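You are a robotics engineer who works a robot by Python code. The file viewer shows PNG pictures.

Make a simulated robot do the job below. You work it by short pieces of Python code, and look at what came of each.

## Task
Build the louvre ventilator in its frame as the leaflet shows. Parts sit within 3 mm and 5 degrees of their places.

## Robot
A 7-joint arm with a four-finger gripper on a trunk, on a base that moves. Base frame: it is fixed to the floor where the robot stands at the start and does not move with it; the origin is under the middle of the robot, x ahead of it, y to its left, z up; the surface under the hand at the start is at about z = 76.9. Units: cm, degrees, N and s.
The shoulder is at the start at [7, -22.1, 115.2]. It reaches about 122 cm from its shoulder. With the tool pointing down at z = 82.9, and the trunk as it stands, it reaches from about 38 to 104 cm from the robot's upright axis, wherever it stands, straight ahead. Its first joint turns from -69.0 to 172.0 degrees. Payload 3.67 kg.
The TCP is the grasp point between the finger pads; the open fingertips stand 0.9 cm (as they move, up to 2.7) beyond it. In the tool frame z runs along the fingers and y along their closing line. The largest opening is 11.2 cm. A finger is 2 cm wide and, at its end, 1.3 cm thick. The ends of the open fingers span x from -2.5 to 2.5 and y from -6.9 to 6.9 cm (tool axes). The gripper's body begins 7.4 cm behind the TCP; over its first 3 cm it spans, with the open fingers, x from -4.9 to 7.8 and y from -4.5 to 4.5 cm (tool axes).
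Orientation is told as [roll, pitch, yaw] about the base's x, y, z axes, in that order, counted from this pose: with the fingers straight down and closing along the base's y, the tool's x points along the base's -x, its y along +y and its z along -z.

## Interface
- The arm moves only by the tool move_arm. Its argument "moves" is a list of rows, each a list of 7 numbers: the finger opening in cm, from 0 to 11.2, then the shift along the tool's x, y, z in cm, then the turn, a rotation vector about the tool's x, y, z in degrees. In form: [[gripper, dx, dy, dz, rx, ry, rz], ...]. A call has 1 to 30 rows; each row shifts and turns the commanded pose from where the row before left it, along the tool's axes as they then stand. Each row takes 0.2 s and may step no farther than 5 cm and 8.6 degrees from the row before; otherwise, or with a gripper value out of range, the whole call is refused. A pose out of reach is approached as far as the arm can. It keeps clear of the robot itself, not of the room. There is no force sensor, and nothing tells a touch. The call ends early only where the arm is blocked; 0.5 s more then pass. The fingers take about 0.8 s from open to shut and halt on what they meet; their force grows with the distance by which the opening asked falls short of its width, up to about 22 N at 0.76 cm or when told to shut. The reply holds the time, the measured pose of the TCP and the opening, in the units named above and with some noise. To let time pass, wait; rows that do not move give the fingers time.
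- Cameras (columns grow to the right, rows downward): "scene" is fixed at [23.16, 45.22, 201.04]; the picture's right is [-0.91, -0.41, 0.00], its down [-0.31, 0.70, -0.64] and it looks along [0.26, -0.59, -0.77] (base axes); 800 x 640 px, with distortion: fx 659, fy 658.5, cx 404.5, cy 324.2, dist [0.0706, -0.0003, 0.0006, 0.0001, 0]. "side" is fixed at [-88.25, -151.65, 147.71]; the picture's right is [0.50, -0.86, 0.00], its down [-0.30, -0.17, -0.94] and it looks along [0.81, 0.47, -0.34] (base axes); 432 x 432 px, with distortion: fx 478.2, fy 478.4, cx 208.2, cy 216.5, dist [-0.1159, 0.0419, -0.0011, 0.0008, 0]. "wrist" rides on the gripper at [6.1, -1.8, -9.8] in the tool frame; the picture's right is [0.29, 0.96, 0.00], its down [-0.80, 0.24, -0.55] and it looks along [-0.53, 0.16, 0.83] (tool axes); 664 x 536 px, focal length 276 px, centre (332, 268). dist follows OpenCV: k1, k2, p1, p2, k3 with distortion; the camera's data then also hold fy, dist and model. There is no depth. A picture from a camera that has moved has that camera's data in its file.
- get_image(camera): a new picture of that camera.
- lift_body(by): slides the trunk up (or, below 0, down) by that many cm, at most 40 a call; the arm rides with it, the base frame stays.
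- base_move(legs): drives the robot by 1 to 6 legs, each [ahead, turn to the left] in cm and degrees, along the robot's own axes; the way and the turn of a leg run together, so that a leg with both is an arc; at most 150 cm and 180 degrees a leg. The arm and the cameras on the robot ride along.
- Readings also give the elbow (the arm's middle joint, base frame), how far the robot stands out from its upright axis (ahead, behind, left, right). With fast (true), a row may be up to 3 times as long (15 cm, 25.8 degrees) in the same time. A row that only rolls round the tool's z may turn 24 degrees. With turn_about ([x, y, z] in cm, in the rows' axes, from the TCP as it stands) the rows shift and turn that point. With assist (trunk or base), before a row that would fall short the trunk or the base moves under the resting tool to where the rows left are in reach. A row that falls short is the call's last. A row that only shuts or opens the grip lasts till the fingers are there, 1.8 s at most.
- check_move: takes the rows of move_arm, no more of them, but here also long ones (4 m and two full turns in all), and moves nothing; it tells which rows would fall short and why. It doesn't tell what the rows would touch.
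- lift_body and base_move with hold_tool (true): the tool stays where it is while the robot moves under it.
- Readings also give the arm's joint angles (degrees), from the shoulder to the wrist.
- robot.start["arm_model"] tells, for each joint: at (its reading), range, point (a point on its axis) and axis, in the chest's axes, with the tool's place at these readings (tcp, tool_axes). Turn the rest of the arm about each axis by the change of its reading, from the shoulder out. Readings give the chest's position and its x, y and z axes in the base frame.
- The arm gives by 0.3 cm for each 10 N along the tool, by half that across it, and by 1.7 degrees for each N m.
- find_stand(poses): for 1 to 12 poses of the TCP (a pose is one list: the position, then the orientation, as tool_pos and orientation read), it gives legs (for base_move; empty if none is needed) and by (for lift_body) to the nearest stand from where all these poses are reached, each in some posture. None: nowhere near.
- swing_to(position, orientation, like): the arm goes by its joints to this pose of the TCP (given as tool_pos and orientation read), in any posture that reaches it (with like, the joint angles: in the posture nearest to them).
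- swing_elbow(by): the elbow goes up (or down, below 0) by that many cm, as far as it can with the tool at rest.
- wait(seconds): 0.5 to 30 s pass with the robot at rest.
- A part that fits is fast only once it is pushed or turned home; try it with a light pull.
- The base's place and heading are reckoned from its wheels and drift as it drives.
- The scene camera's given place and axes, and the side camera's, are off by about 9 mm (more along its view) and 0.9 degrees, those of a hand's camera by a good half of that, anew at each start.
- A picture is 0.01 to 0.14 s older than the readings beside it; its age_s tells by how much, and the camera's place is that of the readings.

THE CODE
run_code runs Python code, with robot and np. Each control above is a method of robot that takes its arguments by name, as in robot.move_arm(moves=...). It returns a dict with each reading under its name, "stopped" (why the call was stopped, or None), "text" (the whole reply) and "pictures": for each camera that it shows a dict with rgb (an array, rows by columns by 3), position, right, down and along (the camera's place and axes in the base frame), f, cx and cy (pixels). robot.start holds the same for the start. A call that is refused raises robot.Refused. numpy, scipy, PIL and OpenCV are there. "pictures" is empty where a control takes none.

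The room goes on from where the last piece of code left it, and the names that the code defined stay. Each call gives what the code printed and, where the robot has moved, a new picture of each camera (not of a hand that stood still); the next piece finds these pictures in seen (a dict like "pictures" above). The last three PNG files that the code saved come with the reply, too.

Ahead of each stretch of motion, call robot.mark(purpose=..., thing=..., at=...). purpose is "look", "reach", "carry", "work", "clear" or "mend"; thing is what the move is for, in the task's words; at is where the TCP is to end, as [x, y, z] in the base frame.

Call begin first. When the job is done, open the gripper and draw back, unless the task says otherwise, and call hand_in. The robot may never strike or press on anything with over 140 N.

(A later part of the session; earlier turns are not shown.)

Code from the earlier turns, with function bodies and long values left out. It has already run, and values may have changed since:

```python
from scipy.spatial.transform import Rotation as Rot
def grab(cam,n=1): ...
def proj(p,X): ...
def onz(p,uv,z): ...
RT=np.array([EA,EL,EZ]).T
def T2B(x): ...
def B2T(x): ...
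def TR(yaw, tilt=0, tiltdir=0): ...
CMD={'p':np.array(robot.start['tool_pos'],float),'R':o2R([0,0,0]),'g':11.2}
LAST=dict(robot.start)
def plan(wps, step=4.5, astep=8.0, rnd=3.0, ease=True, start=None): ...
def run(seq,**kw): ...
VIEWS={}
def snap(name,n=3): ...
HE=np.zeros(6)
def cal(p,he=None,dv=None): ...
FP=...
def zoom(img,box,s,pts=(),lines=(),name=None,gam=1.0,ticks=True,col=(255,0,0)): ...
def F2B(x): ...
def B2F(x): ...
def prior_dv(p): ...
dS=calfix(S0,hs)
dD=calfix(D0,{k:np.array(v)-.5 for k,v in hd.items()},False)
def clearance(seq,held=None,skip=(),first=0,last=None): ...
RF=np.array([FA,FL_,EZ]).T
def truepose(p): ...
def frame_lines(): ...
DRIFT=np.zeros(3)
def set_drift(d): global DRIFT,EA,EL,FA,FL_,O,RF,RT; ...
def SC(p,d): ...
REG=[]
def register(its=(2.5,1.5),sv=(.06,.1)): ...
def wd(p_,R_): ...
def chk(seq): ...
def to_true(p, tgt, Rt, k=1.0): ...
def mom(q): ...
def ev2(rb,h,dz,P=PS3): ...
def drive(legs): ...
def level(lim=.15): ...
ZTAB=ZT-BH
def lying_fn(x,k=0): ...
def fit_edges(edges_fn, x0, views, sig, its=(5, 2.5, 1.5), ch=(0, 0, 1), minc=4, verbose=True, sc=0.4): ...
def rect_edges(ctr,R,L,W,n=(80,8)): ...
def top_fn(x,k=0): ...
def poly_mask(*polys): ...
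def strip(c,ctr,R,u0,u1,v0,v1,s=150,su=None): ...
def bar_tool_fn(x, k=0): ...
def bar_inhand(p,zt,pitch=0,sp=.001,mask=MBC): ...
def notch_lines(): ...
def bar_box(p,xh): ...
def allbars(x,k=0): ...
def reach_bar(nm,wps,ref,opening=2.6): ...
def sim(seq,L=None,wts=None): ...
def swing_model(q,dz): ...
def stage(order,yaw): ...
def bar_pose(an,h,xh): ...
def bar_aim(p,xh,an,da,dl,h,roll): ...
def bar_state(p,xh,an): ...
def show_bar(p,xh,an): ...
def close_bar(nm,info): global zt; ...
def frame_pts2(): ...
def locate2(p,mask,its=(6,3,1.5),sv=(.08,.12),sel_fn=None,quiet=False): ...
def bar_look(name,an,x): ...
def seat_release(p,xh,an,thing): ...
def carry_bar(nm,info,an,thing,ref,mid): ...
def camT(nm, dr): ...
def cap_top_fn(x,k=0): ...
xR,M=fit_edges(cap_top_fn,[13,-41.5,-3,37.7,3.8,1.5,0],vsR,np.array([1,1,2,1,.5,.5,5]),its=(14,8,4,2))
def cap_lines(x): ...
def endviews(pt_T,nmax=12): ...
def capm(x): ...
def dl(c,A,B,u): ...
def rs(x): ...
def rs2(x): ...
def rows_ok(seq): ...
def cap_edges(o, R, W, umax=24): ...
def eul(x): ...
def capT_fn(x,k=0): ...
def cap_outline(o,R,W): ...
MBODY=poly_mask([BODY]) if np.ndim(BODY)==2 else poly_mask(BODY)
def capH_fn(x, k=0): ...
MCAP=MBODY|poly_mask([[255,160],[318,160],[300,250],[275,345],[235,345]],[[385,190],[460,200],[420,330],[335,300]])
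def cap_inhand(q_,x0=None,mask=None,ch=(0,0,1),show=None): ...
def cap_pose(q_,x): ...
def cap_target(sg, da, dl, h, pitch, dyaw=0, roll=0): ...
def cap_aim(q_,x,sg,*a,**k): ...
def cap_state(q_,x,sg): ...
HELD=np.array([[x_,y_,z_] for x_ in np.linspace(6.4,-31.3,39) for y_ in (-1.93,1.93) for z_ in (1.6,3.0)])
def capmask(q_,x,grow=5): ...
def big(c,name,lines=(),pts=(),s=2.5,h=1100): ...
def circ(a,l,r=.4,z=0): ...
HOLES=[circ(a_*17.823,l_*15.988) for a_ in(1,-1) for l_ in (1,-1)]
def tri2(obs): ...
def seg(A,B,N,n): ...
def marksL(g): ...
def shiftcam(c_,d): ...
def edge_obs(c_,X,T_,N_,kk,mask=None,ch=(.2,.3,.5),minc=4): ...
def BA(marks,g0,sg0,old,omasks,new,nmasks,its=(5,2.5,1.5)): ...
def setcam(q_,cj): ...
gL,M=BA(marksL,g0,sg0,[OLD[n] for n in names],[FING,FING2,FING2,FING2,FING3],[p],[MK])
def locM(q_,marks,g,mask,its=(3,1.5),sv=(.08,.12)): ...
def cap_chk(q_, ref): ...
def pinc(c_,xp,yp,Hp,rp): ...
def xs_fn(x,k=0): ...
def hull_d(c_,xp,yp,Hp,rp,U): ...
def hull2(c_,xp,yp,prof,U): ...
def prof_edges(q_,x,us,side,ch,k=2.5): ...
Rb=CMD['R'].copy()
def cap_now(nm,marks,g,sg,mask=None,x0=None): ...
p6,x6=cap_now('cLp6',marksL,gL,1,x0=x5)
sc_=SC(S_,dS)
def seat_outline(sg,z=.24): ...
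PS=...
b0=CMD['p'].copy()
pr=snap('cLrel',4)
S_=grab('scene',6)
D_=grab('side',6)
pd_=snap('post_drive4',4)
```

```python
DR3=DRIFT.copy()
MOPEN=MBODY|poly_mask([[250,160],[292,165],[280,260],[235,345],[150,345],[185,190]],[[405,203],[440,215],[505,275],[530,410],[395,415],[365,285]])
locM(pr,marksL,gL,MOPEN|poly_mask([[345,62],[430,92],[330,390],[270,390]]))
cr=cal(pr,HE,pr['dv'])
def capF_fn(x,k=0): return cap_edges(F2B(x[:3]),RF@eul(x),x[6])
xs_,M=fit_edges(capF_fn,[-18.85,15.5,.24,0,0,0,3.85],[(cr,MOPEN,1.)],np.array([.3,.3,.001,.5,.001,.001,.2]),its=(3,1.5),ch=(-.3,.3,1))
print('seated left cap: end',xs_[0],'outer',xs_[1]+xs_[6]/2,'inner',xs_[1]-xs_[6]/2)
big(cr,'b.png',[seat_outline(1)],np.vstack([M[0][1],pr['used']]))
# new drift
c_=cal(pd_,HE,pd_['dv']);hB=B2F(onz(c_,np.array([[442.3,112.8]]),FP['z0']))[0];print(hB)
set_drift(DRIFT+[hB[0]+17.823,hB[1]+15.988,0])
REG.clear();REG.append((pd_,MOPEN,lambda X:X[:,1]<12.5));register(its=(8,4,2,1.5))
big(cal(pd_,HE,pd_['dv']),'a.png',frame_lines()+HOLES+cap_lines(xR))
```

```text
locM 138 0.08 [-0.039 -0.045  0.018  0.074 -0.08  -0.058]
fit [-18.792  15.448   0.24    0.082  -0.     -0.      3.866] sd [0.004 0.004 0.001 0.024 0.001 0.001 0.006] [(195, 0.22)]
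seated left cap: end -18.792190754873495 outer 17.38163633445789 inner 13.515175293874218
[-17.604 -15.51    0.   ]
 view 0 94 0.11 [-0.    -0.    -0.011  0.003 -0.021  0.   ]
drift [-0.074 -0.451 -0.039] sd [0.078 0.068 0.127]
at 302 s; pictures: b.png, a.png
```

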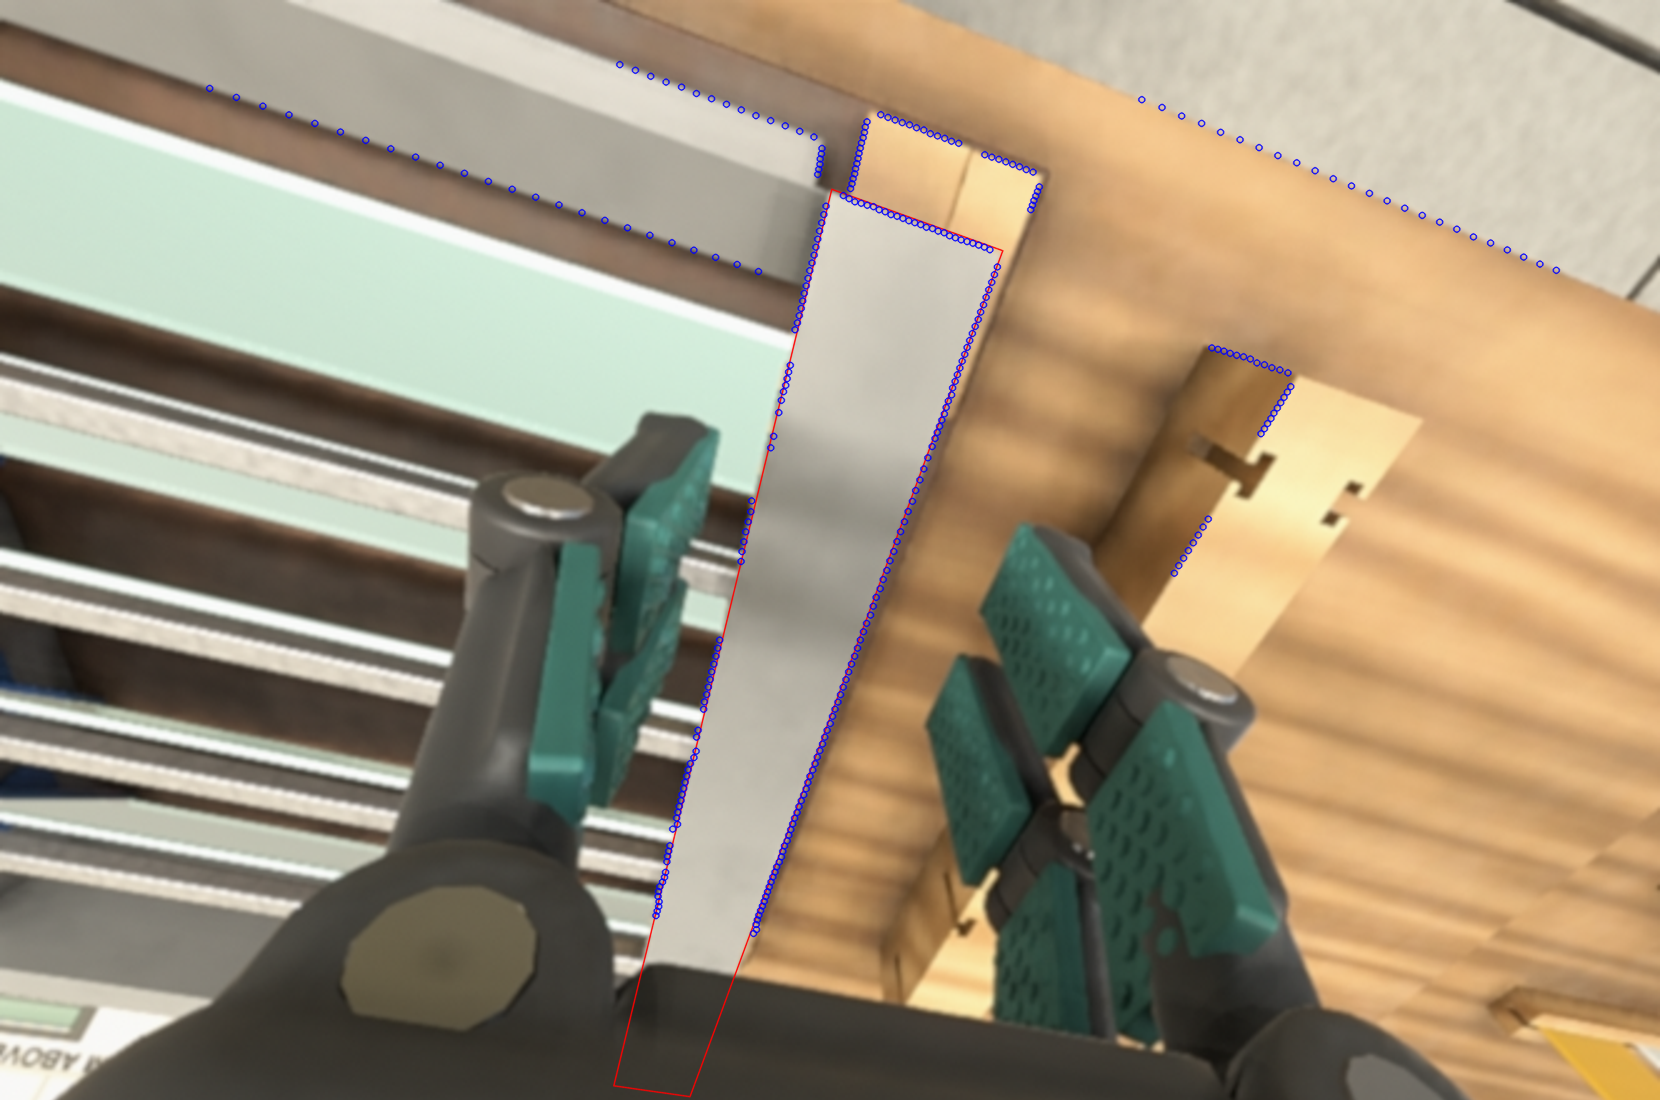

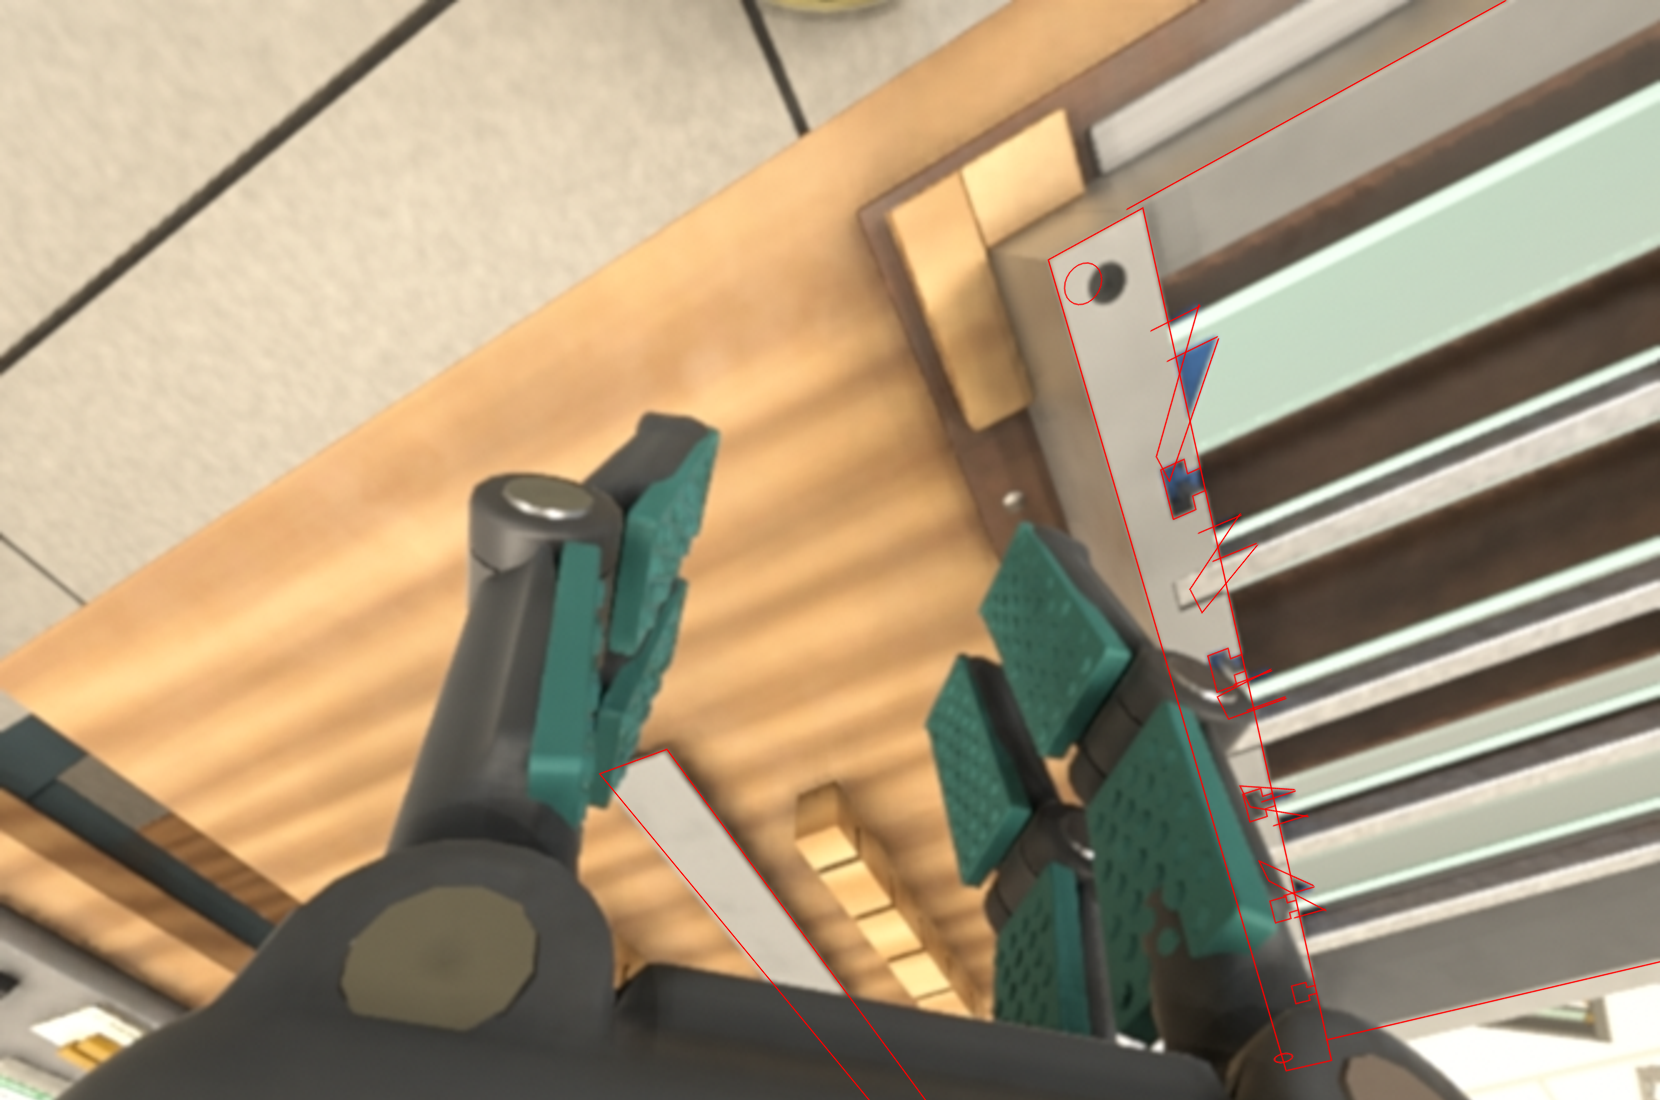

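```python
HOLES=[circ(a_*17.823,l_*15.988) for a_ in(1,-1) for l_ in (1,-1)]
uR=np.array([np.cos(np.radians(xR[2])),np.sin(np.radians(xR[2]))]);eR=xR[:2]-uR*xR[3]/2;gR=eR+uR*6.3;print(eR,gR)
tp_,tR_=to_true(pd_,T2B([gR[0],gR[1],81.8]),TR(xR[2]))
seq=plan([(tp_+RT@[-2,2,5],tR_,5.6,5),(tp_,tR_,5.6)])
cl=clearance(seq);txt=chk(seq);Q=sim(seq);print(len(seq),cl,txt,np.round(Q[-1]),[np.round(mom(q)) for q in Q[::2]])
assert 'every row' in txt and min(v[0] for v in cl.values())>1.8
run(seq);level()
p=snap('cRpre',3);p['dv']=prior_dv(p);c=cal(p,HE,p['dv'])
xT,M=fit_edges(capT_fn,[eR[0],eR[1],ZTAB+1.39,xR[2],0,0,3.85],[(c,MBODY,1.)],np.array([.5,.5,.001,1,.05,.3,.2]),its=(7,3,1.5),ch=(-.5,0,1))
zoom(p['rgb'],(230,70,450,400),3.4,pts=M[0][1],name='a.png');
t,R=truepose(p);print(B2T(t),Rot.from_matrix(R@TR(0).T).as_rotvec(degrees=True)@RT)
```

```text
[ -5.636 -40.038] [  0.656 -40.363]
8 {'comb1': (4.0, 6), 'table': (2.9, 7)} every row is in reach [109.  11. -28. 108. -95.  23.  89.] [array([ 38., -27.]), array([ 40., -31.]), array([ 42., -35.]), array([ 44., -38.])]
t 304.6 T [  0.343 -40.425  81.63 ] err [-0.282  0.063  0.124] rot [ 0.132  0.302 -0.896] g 5.67 q [109, 10, -29, 109, -94, 24, 90] chest 134.09 
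pitch 0.01 roll 0.02 M [ 44. -39.] [-1.23, -26.07, 134.09] [-1.01, -25.89, -8.3]
fit [ -5.584 -40.115  77.27   -2.975  -0.076   0.001   3.859] sd [0.003 0.004 0.001 0.021 0.047 0.3   0.005] [(198, 0.15)]
[  0.357 -40.521  81.601] [-0.15   0.201 -3.055]
at 305 s; pictures: scene, wrist, side, a.png
```

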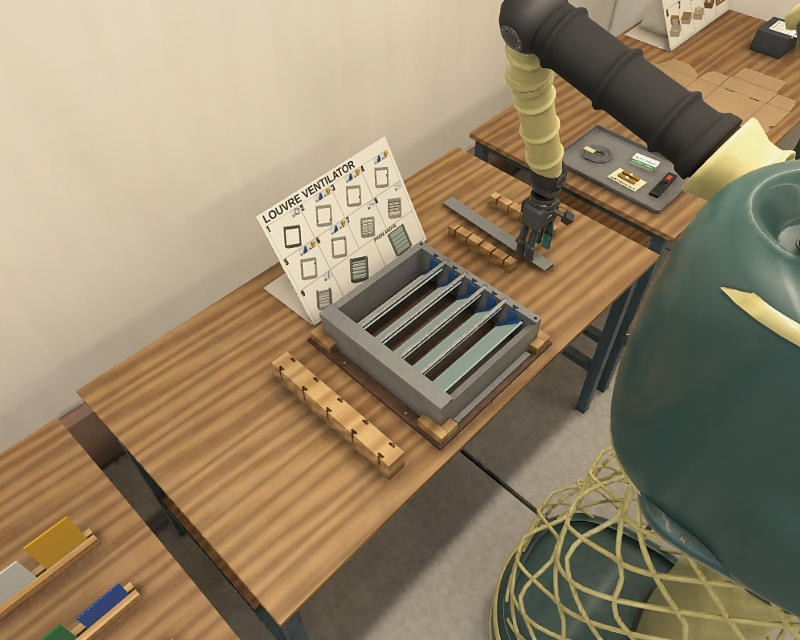

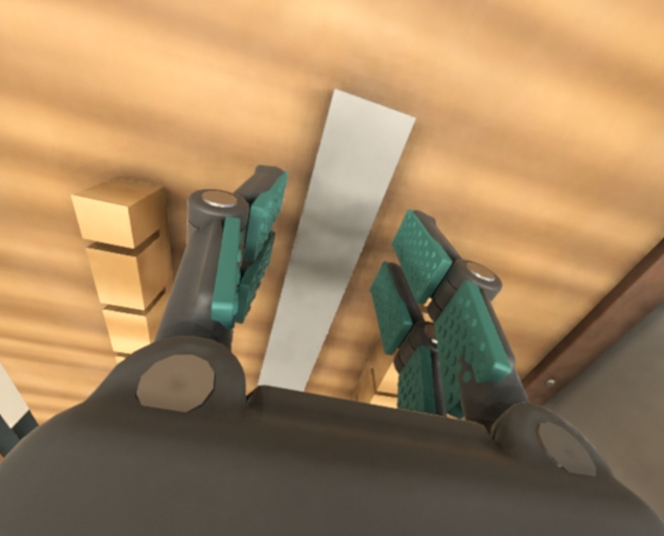

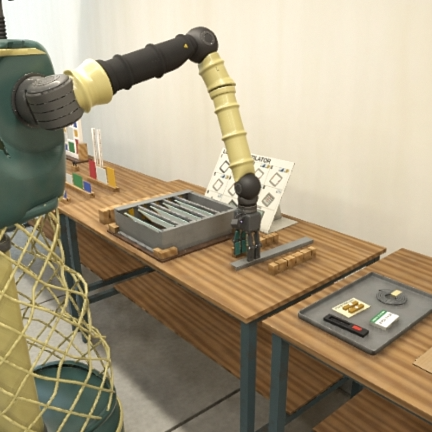

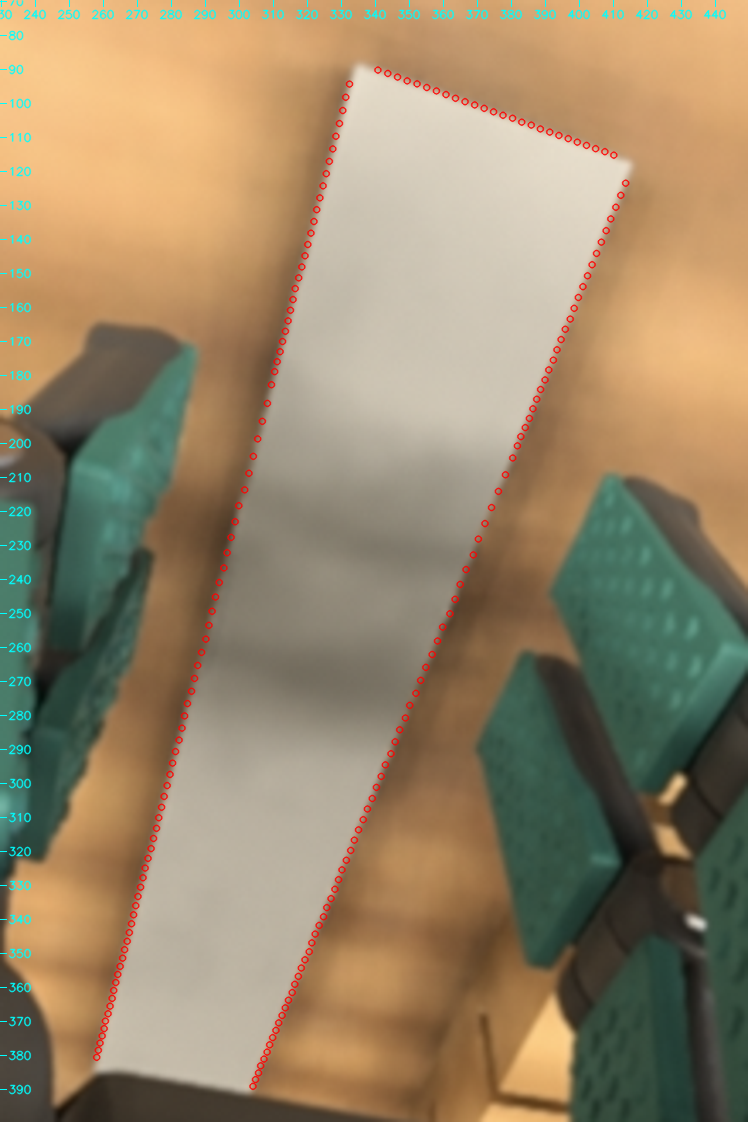

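```python
uR=np.array([np.cos(np.radians(xT[3])),np.sin(np.radians(xT[3]))]);gR=xT[:2]+uR*6.25
tp_,tR_=to_true(p,T2B([gR[0],gR[1],78.8]),TR(xT[3]))
seq=plan([(tp_,tR_,4.7)],step=2.0)
run(seq+[(tp_,tR_,0.)])
pc=snap('cRc',3);pc['dv']=prior_dv(pc)
t,R=truepose(pc);print(B2T(t),Rot.from_matrix(R@TR(0).T).as_rotvec(degrees=True)@RT)
xc=cap_inhand(pc,ch=(-.5,0,1),show='a.png')
```

```text
t 306.4 T [  0.657 -40.438  78.83 ] err [-0.269 -0.031  0.125] rot [ 0.476  0.283 -0.876] g 3.79 q [106, 12, -27, 107, -92, 23, 88] chest 134.09 
[  0.705 -40.463  78.863] [ 0.268 -0.001 -3.018]
fit [ 6.332  0.036  1.691 -0.054 -0.515  0.019  3.869] sd [0.002 0.004 0.02  0.03  0.126 0.299 0.002] [(103, 0.05)]
at 306 s; pictures: scene, wrist, side, a.png
```

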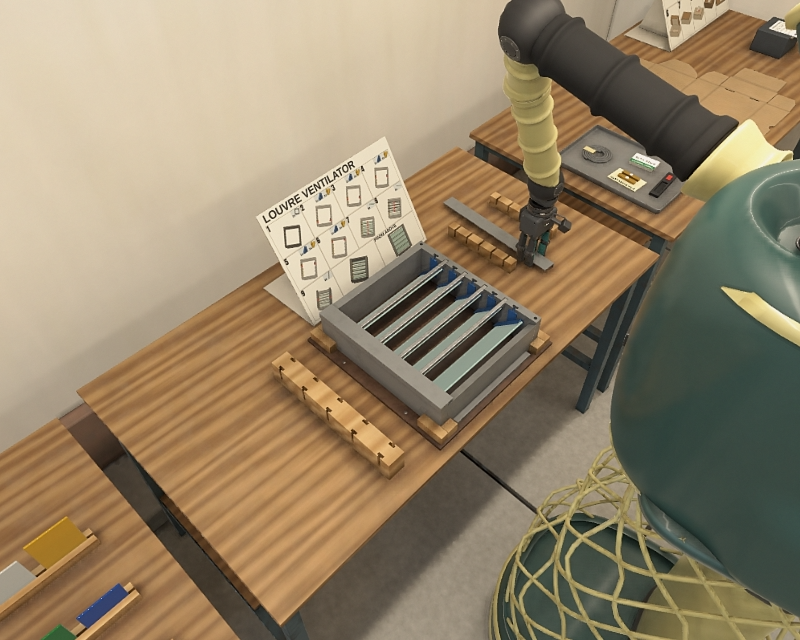

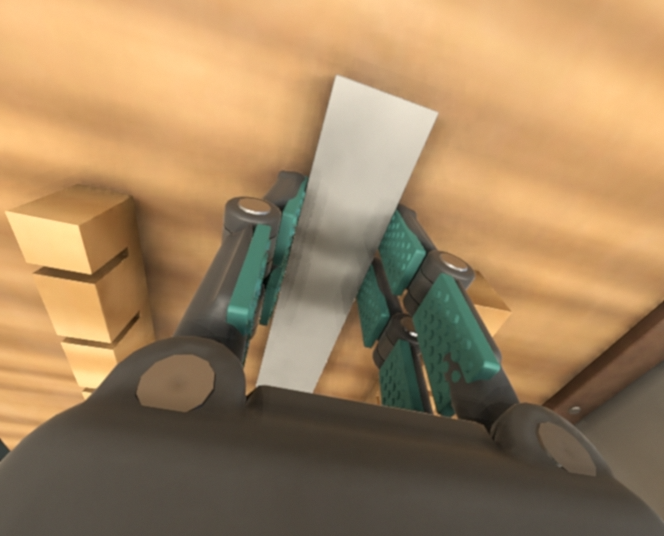

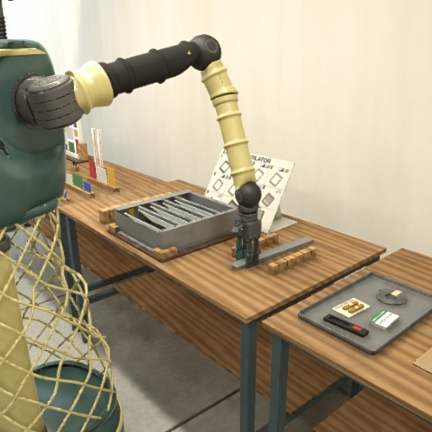

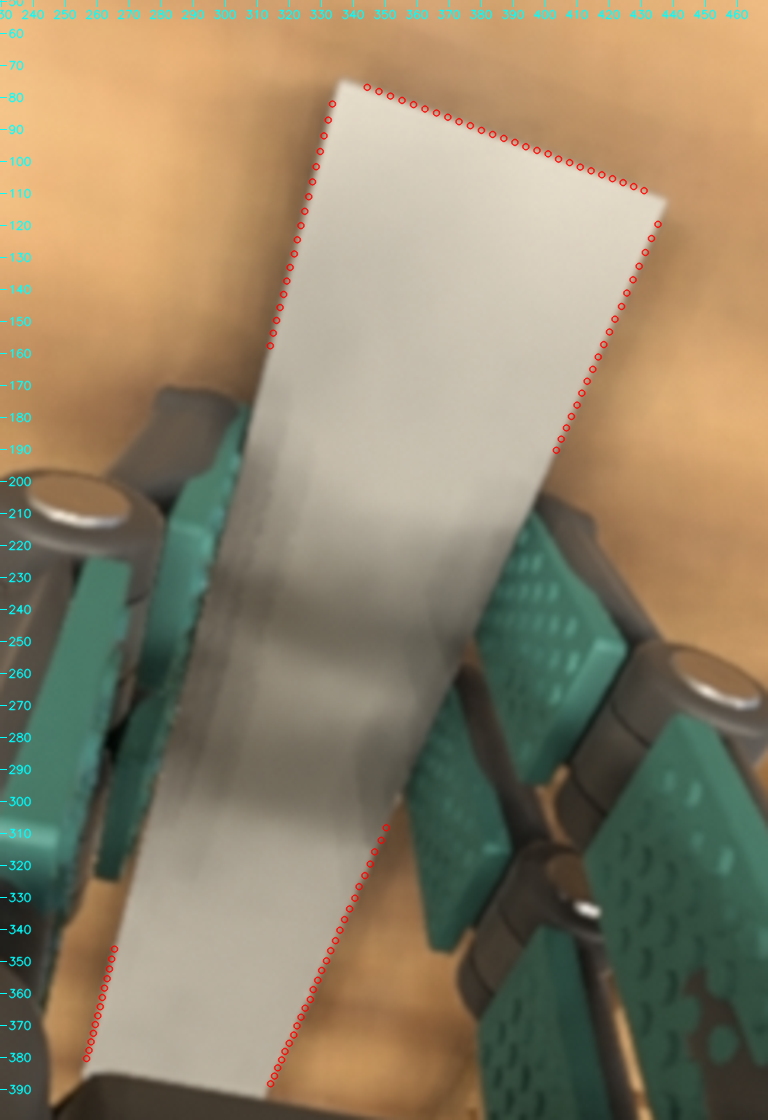

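```python
xh=xc.copy()
hv=cap_aim(pc,xh,-1,0.04,-.08,.85,1.0);H_=B2T(hv[0]);P0=B2T(CMD['p']);print(H_)
wps=[(T2B(P0+[-1.5,0.3,7]),CMD['R'],0,4),(T2B([-8,-27,91.3]),hv[1],0,7),(T2B(H_+[.3,-1.5,1.8]),hv[1],0,2),hv]
seq=plan(wps);print(len(seq),clearance(seq,HELD,first=1,last=-1),[round(wd(s_[0],s_[1]),1) for s_ in seq])
for s_ in seq: print(np.round(B2T(s_[0]),1))
Q=sim(seq);print(np.round(Q[-1]),[np.round(mom(q)) for q in Q[::3]])
for o in endviews([-20.5,-17,78])[:12]: print(o, 'dv' in VIEWS[o[1]], 'used' in VIEWS[o[1]])
OLDR={n:camT(n,[0,0,0]) for n in ('b1h','b1f','b1e')}
big(OLDR['b1h'],'a.png',HOLES,h=900);big(OLDR['b1e'],'b.png',HOLES,h=900)
```

```text
[-11.857 -15.839  89.767]
9 {'frame': (2.0, 7), 'comb1': (4.0, 1), 'leaf': (5.7, 3)} [np.float64(64.2), np.float64(61.0), np.float64(57.3), np.float64(53.9), np.float64(50.7), np.float64(48.1), np.float64(46.2), np.float64(45.1), np.float64(45.6)]
[  0.4 -40.3  81. ]
[ -0.8 -39.4  85.1]
[ -2.7 -36.3  87.3]
[ -4.7 -32.8  88.8]
[ -6.7 -29.1  90.2]
[ -8.5 -25.3  91.1]
[-10.1 -21.2  91.5]
[-11.6 -17.2  91.1]
[-11.9 -15.8  89.8]
[121. -13. -13. 134. -54.  22.  67.] [array([ 44., -39.]), array([ 42., -34.]), array([ 40., -24.])]
(23.5, 'bar1s', array([547., 111.]), array([-13. ,  -2.4, -19.4])) True True
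(23.8, 'bar1in', array([542., 112.]), array([-13. ,  -2.3, -19.8])) True True
(24.5, 'b1f', array([352.,  14.]), array([ -4.1,   0. , -24.1])) True True
(25.2, 'bar1p', array([535., 109.]), array([-13.3,  -2.7, -21.2])) True True
(25.8, 'post_drive4', array([386.,  64.]), array([  0.6,   4.3, -25.4])) True False
(25.9, 'b1e', array([346.,  15.]), array([ -4.1,  -0.3, -25.5])) True True
(30.9, 'B3look3', array([473., 151.]), array([ -6. ,   1.5, -30.2])) True False
(32.3, 'B4look3', array([514., 164.]), array([-12. ,   1.4, -29.9])) True False
(33.3, 'B5look', array([513., 169.]), array([-14.9,   1.6, -29.8])) True False
(35.6, 'pre_drive', array([340.,  86.]), array([ -1. ,   0.5, -35.6])) True True
(36.1, 'B5g', array([265., 420.]), array([ -1.9,  32.2, -16.3])) True False
(36.1, 'B5c', array([269., 421.]), array([ -2.2,  32.2, -16.2])) True False
at 306 s; pictures: a.png, b.png
```

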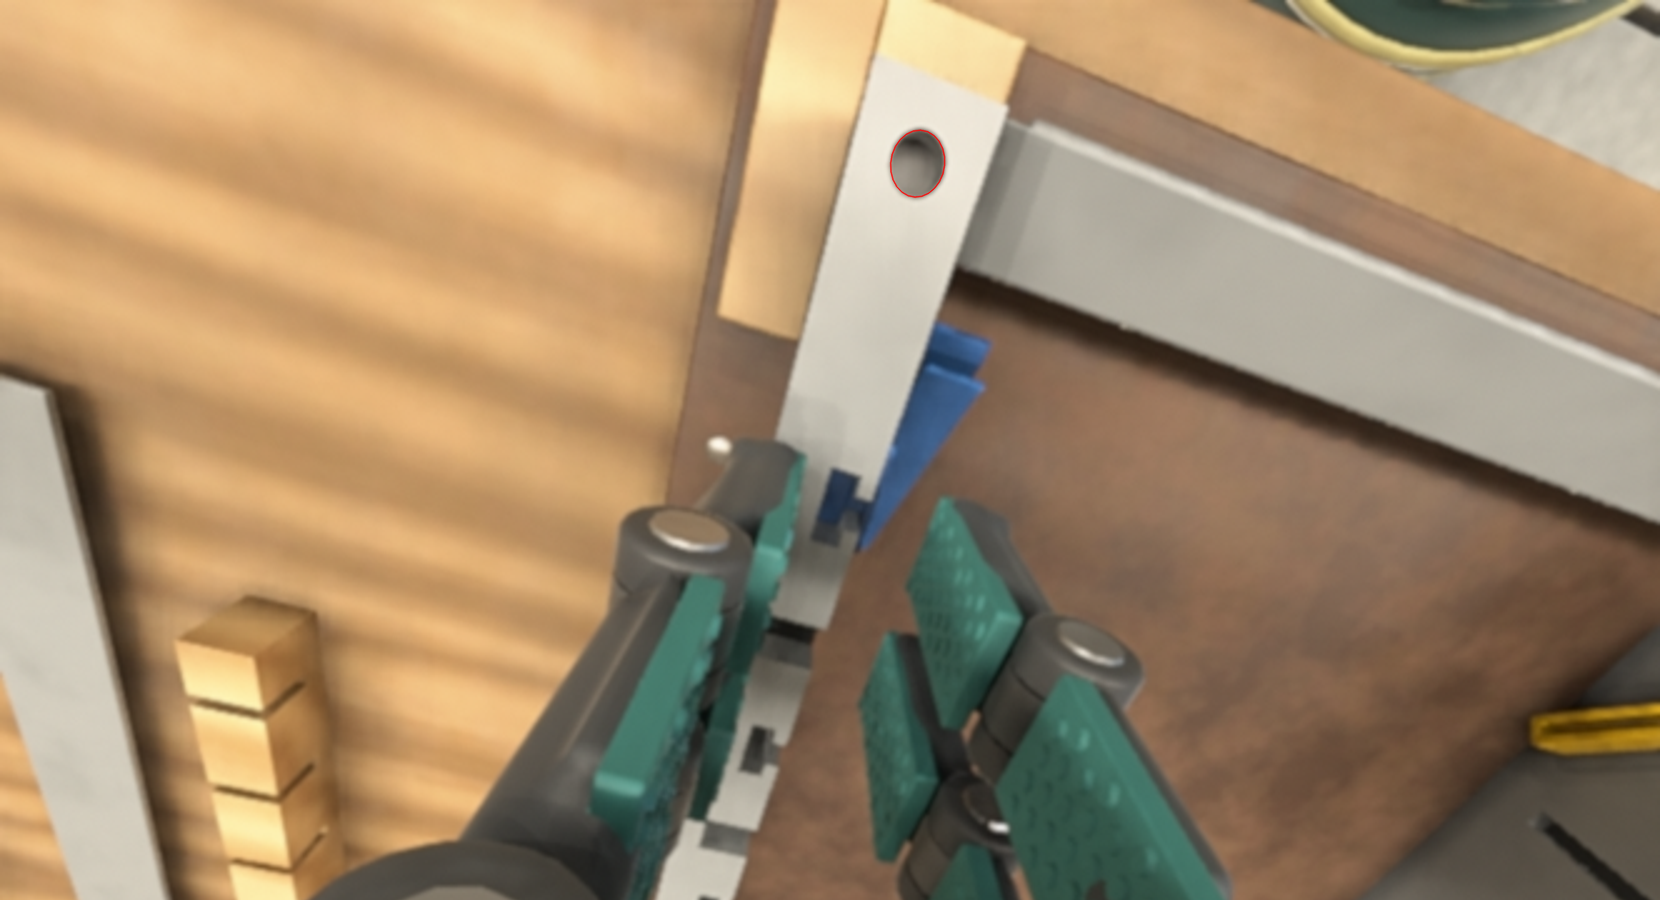

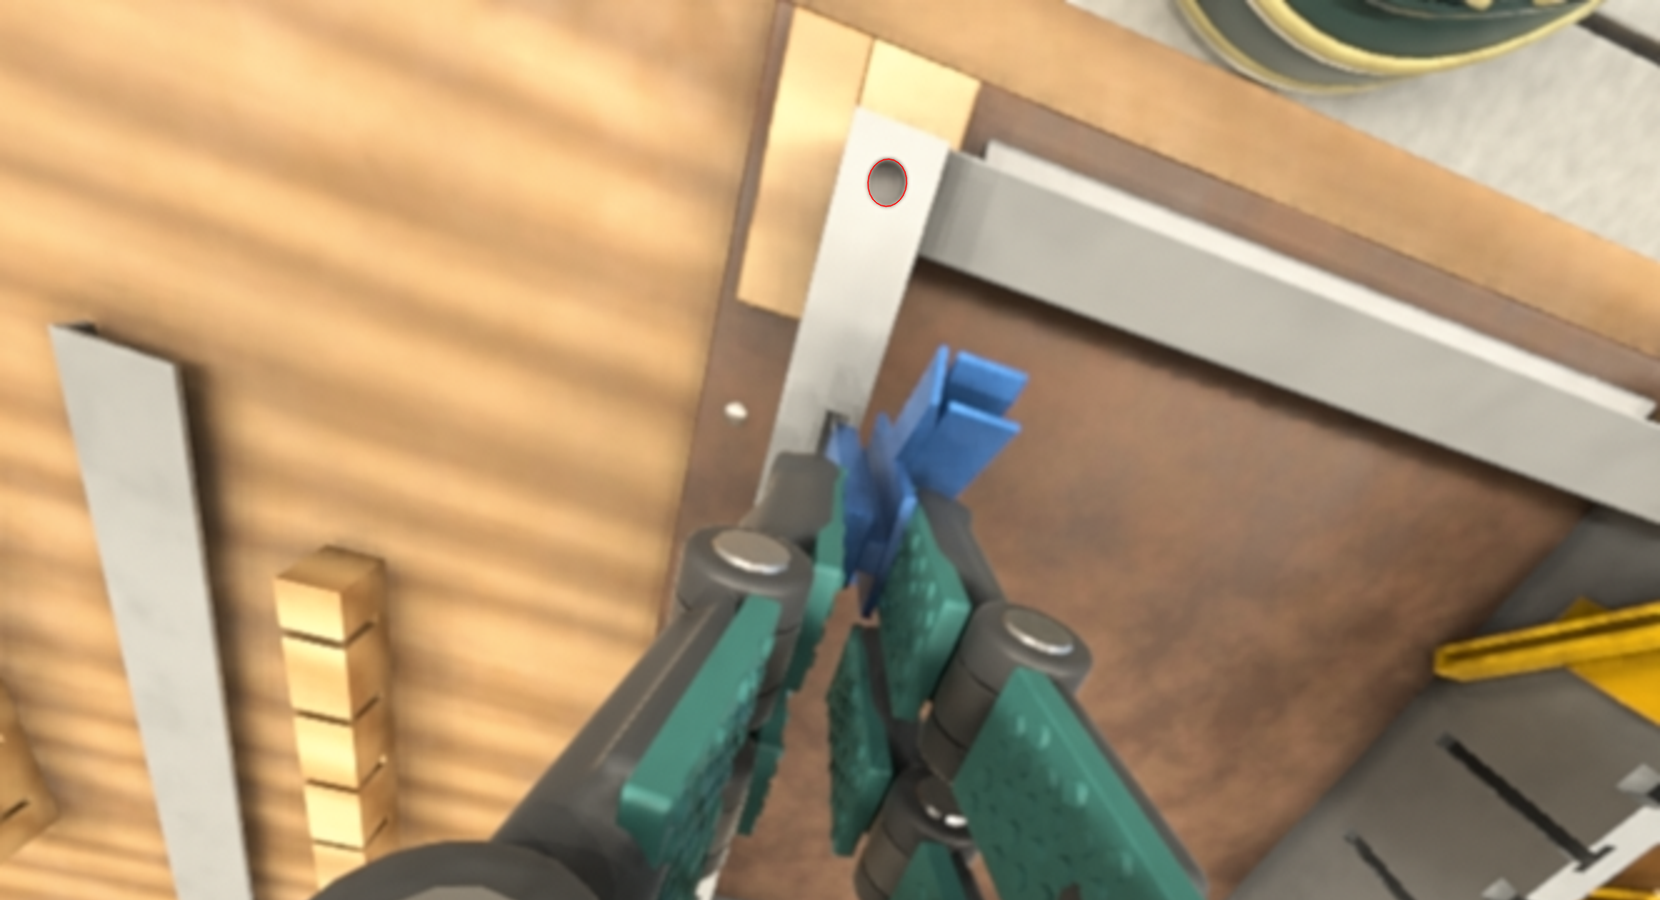

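```python
robot.mark(purpose='carry',thing='right cover strip (cap)',at=list(F2B([-12.5,-15.48,1.9])))
txt=chk(seq);print(txt);assert 'every row' in txt
run(seq);level()
p=snap('cRp',4);p['dv']=prior_dv(p);MK=capmask(p,xh)
big(cal(p,HE,p['dv']),'a.png',HOLES,h=1100);cap_state(p,xh,-1)
```

```text
every row is in reach
t 308.8 T [-11.763 -15.691  90.17 ] err [0.094 0.148 0.403] rot [ 0.661  0.4   -0.822] g 3.79 q [122, -12, -12, 134, -55, 20, 68] chest 133.89 
pitch -0.00 roll 0.02 M [ 40. -20.] [-1.12, -26.14, 133.89] [-1.02, -25.89, -8.3]
near pin tip [0.392 0.081 0.99 ] far pin tip [0.387 0.092 1.555] roll 0.16
at 309 s; pictures: scene, wrist, side, a.png
```

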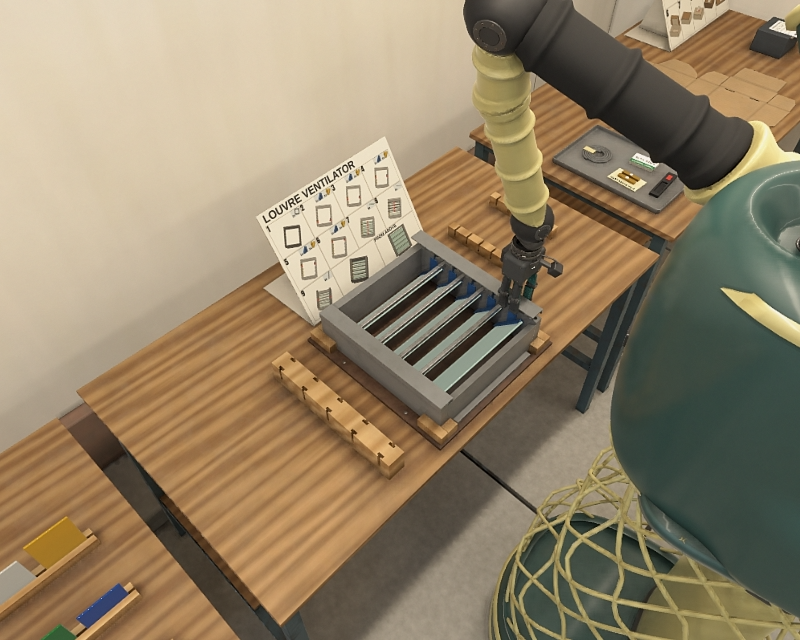

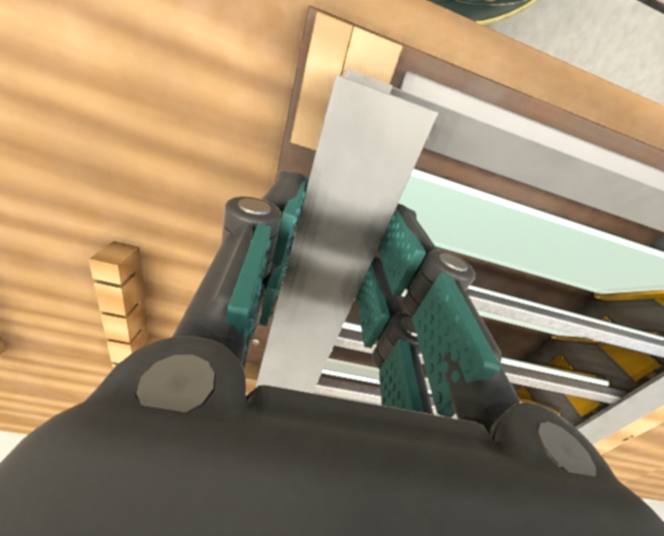

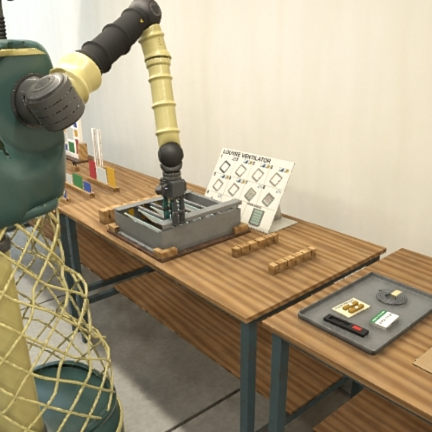

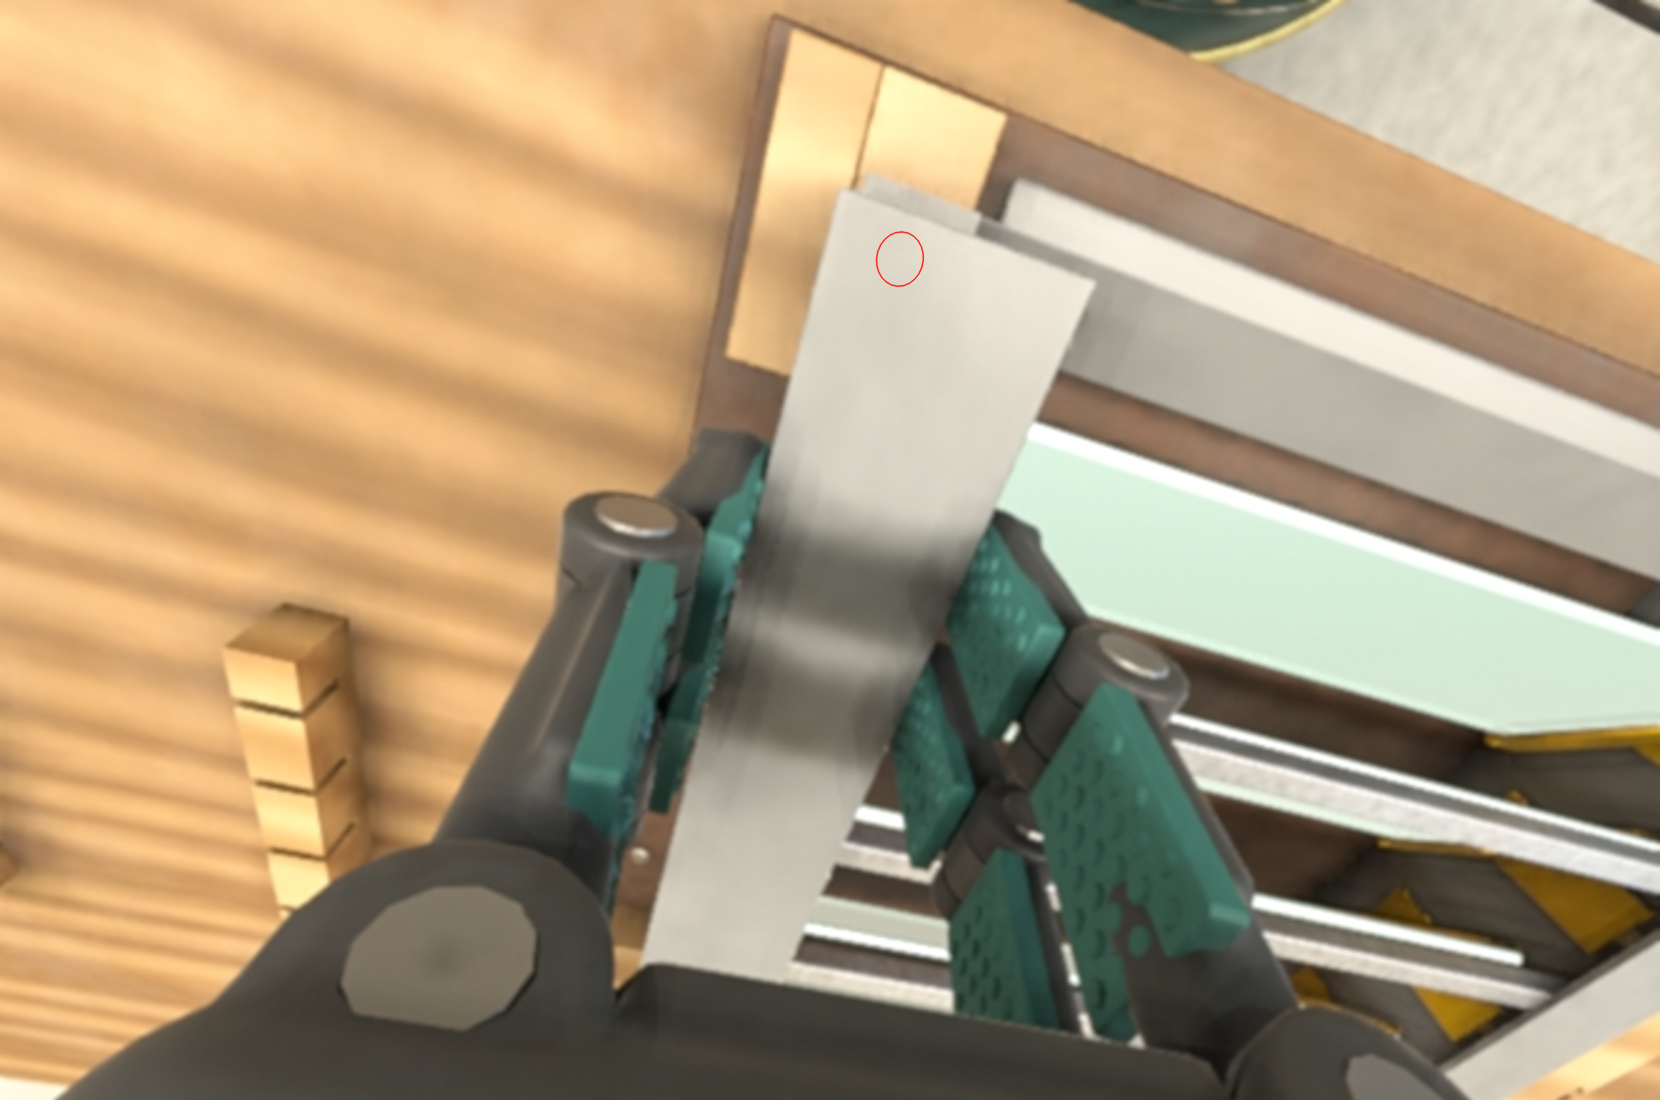

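```python
cn=cal(p,HE,p['dv']);c4=cal(pd_,HE,pd_['dv'])
print(tri2([(cn,(89.5,259)),(OLDR['b1e'],(110,231.5)),(OLDR['b1h'],(70.5,256)),(c4,(319,335))]))
print(tri2([(cn,(118.5,264.5)),(OLDR['b1e'],(136.5,236.5)),(OLDR['b1h'],(101.5,262.5))]))
print(tri2([(cn,(290.5,142.5)),(OLDR['b1e'],(295,119.5)),(OLDR['b1h'],(287,126)),(c4,(390,172))]))
print(B2F(onz(cn,np.array([[89.5,259],[111,360],[118.5,264.5],[131,345]]),79.9)))
def marksR(g):
    zb,ab,lbi,lbo,ab2,zf,af,lf,zs,as_,at,yt,zc,ac,lc,lc2,yc=g;yt=np.radians(yt);yc=np.radians(yc);zt=ZTAB-FP['z0']
    S=[seg([ab,-lbi-.3,zb],[ab,-16.6,zb],[1,0,0],12),seg([ab,-17.4,zb],[ab,-lbo+.3,zb],[1,0,0],8),seg([ab+.25,-lbi,zb],[-19.4,-lbi,zb],[0,-1,0],12),seg([ab+.25,-lbo,zb],[ab2-.3,-lbo,zb],[0,1,0],26),seg([ab2,-lbo+.25,zb],[ab2,-17.6,zb],[-1,0,0],8),
       seg([af,-lf+.3,zf],[af,2,zf],[1,0,0],22),seg([af+.2,-lf,zf],[-19.3,-lf,zf],[0,1,0],6),seg([as_,-12.3,zs],[as_,1,zs],[-1,0,0],24),seg([at,-3,zt],[at-yt*12,9,zt],[-1,0,0],16),
       seg([ac,lc+.4,zc],[ac,lc2-.4,zc],[1,0,0],8),seg([ac+.4,lc2,zc],[ac+2.4,lc2+yc*2,zc],[0,-1,0],8),seg([ac+.4,lc,zc],[ac+2.4,lc+yc*2,zc],[0,1,0],8)]
    return [np.vstack(a) for a in zip(*S)]
```

```text
(array([  0.309, -33.877,  -6.495]), [array([-0.7, -0. ]), array([ 0.7, -0.6]), array([ 0.9, -0. ]), array([-0.1,  0.7])])
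(array([  0.151, -31.489,  -6.416]), [array([-1. ,  0.3]), array([ 0.2, -0.1]), array([ 0.9, -0.2])])
(array([-13.987, -19.135,  -7.003]), [array([-0.7, -0.3]), array([-0.5,  0.1]), array([0.7, 0.4]), array([ 0.3, -0.5])])
[[ -0.17  -33.406  -5.992]
 [ 13.968 -33.509  -5.992]
 [ -0.298 -31.105  -5.992]
 [ 10.562 -31.095  -5.992]]
at 309 s; pictures: none, as the robot has not moved
```

```python
g0=np.array([-6.66,-21.0,14.03,19.16,-14.1,-8.13,-20.14,12.96,-2.23,-16.81,-23.98,0,-6.45,.22,-33.85,-31.5,-.3]);sg0=np.array([.06,.05,.2,.2,.3,.2,.05,.2,.1,.03,.1,.2,.3,.4,.4,.4,1])
FB=poly_mask([[270,175],[330,165],[378,135],[415,148],[385,200],[440,255],[500,410],[180,345],[265,205]])|MBODY
FBh=poly_mask([[280,172],[330,172],[375,125],[400,135],[380,195],[405,200],[460,255],[530,410],[160,345],[240,200]])|MBODY
MKR=MK|poly_mask([[420,-5],[545,-5],[545,12],[490,32],[420,10]])
gR_,M=BA(marksR,g0,sg0,[OLDR['b1h'],OLDR['b1f'],OLDR['b1e'],c4],[FBh|poly_mask([[500,-5],[664,-5],[664,20],[570,38],[500,15]]),FB|poly_mask([[465,-5],[645,-5],[600,35],[520,45],[465,20]]),FB|poly_mask([[465,-5],[645,-5],[600,35],[520,45],[465,20]]),MOPEN],[p],[MKR])
print(p['dv']-prior_dv(p))
xr=cap_inhand(p,xh,mask=MCAP|poly_mask([[340,60],[450,100],[440,120],[335,80]])|poly_mask([[420,110],[450,110],[400,200],[385,195]]),ch=(-.3,.3,1))
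cap_state(p,xh,-1)
big(cal(p,HE,p['dv']),'a.png',HOLES+frame_lines()[:0],p['used'],h=800);big(OLDR['b1e'],'b.png',HOLES,M[2][0][1],h=800);big(c4,'c.png',HOLES,M[3][0][1],h=900)
```

```text
g [ -6.733 -21.026  14.01   19.18  -14.059  -8.266 -20.152  12.995  -2.197 -16.802 -23.98   -0.051  -6.761   0.502 -34.283 -31.827   0.15 ] 
sd [0.043 0.011 0.01  0.008 0.011 0.072 0.013 0.018 0.048 0.006 0.015 0.069 0.106 0.085 0.082 0.071 0.483]
0 [(130, 0.14), (57, 0.24)] [0.014 0.004 0.017 0.021 0.086 0.013] 
1 [(146, 0.08), (94, 0.19)] [ 0.007 -0.073  0.018 -0.002  0.082 -0.034] 
2 [(154, 0.08), (116, 0.18)] [ 0.021 -0.007  0.031 -0.015  0.063  0.02 ] 
3 [(107, 0.15), (56, 0.12)] [-0.038 -0.049 -0.027  0.204 -0.107 -0.068] 
4 [(152, 0.11)] [ 0.065 -0.042  0.083 -0.031  0.159 -0.03 ] [0.027 0.038 0.024 0.104 0.078 0.024]
[ 0.04  -0.05   0.065 -0.03   0.159 -0.03 ]
fit [ 6.331  0.047  1.742 -0.103 -0.842  0.019  3.869] sd [0.5   0.004 0.105 0.032 0.473 0.3   0.002] [(47, 0.11)]
near pin tip [0.422 0.032 1.07 ] far pin tip [0.419 0.024 1.536] roll 0.13
at 309 s; pictures: a.png, b.png, c.png
```

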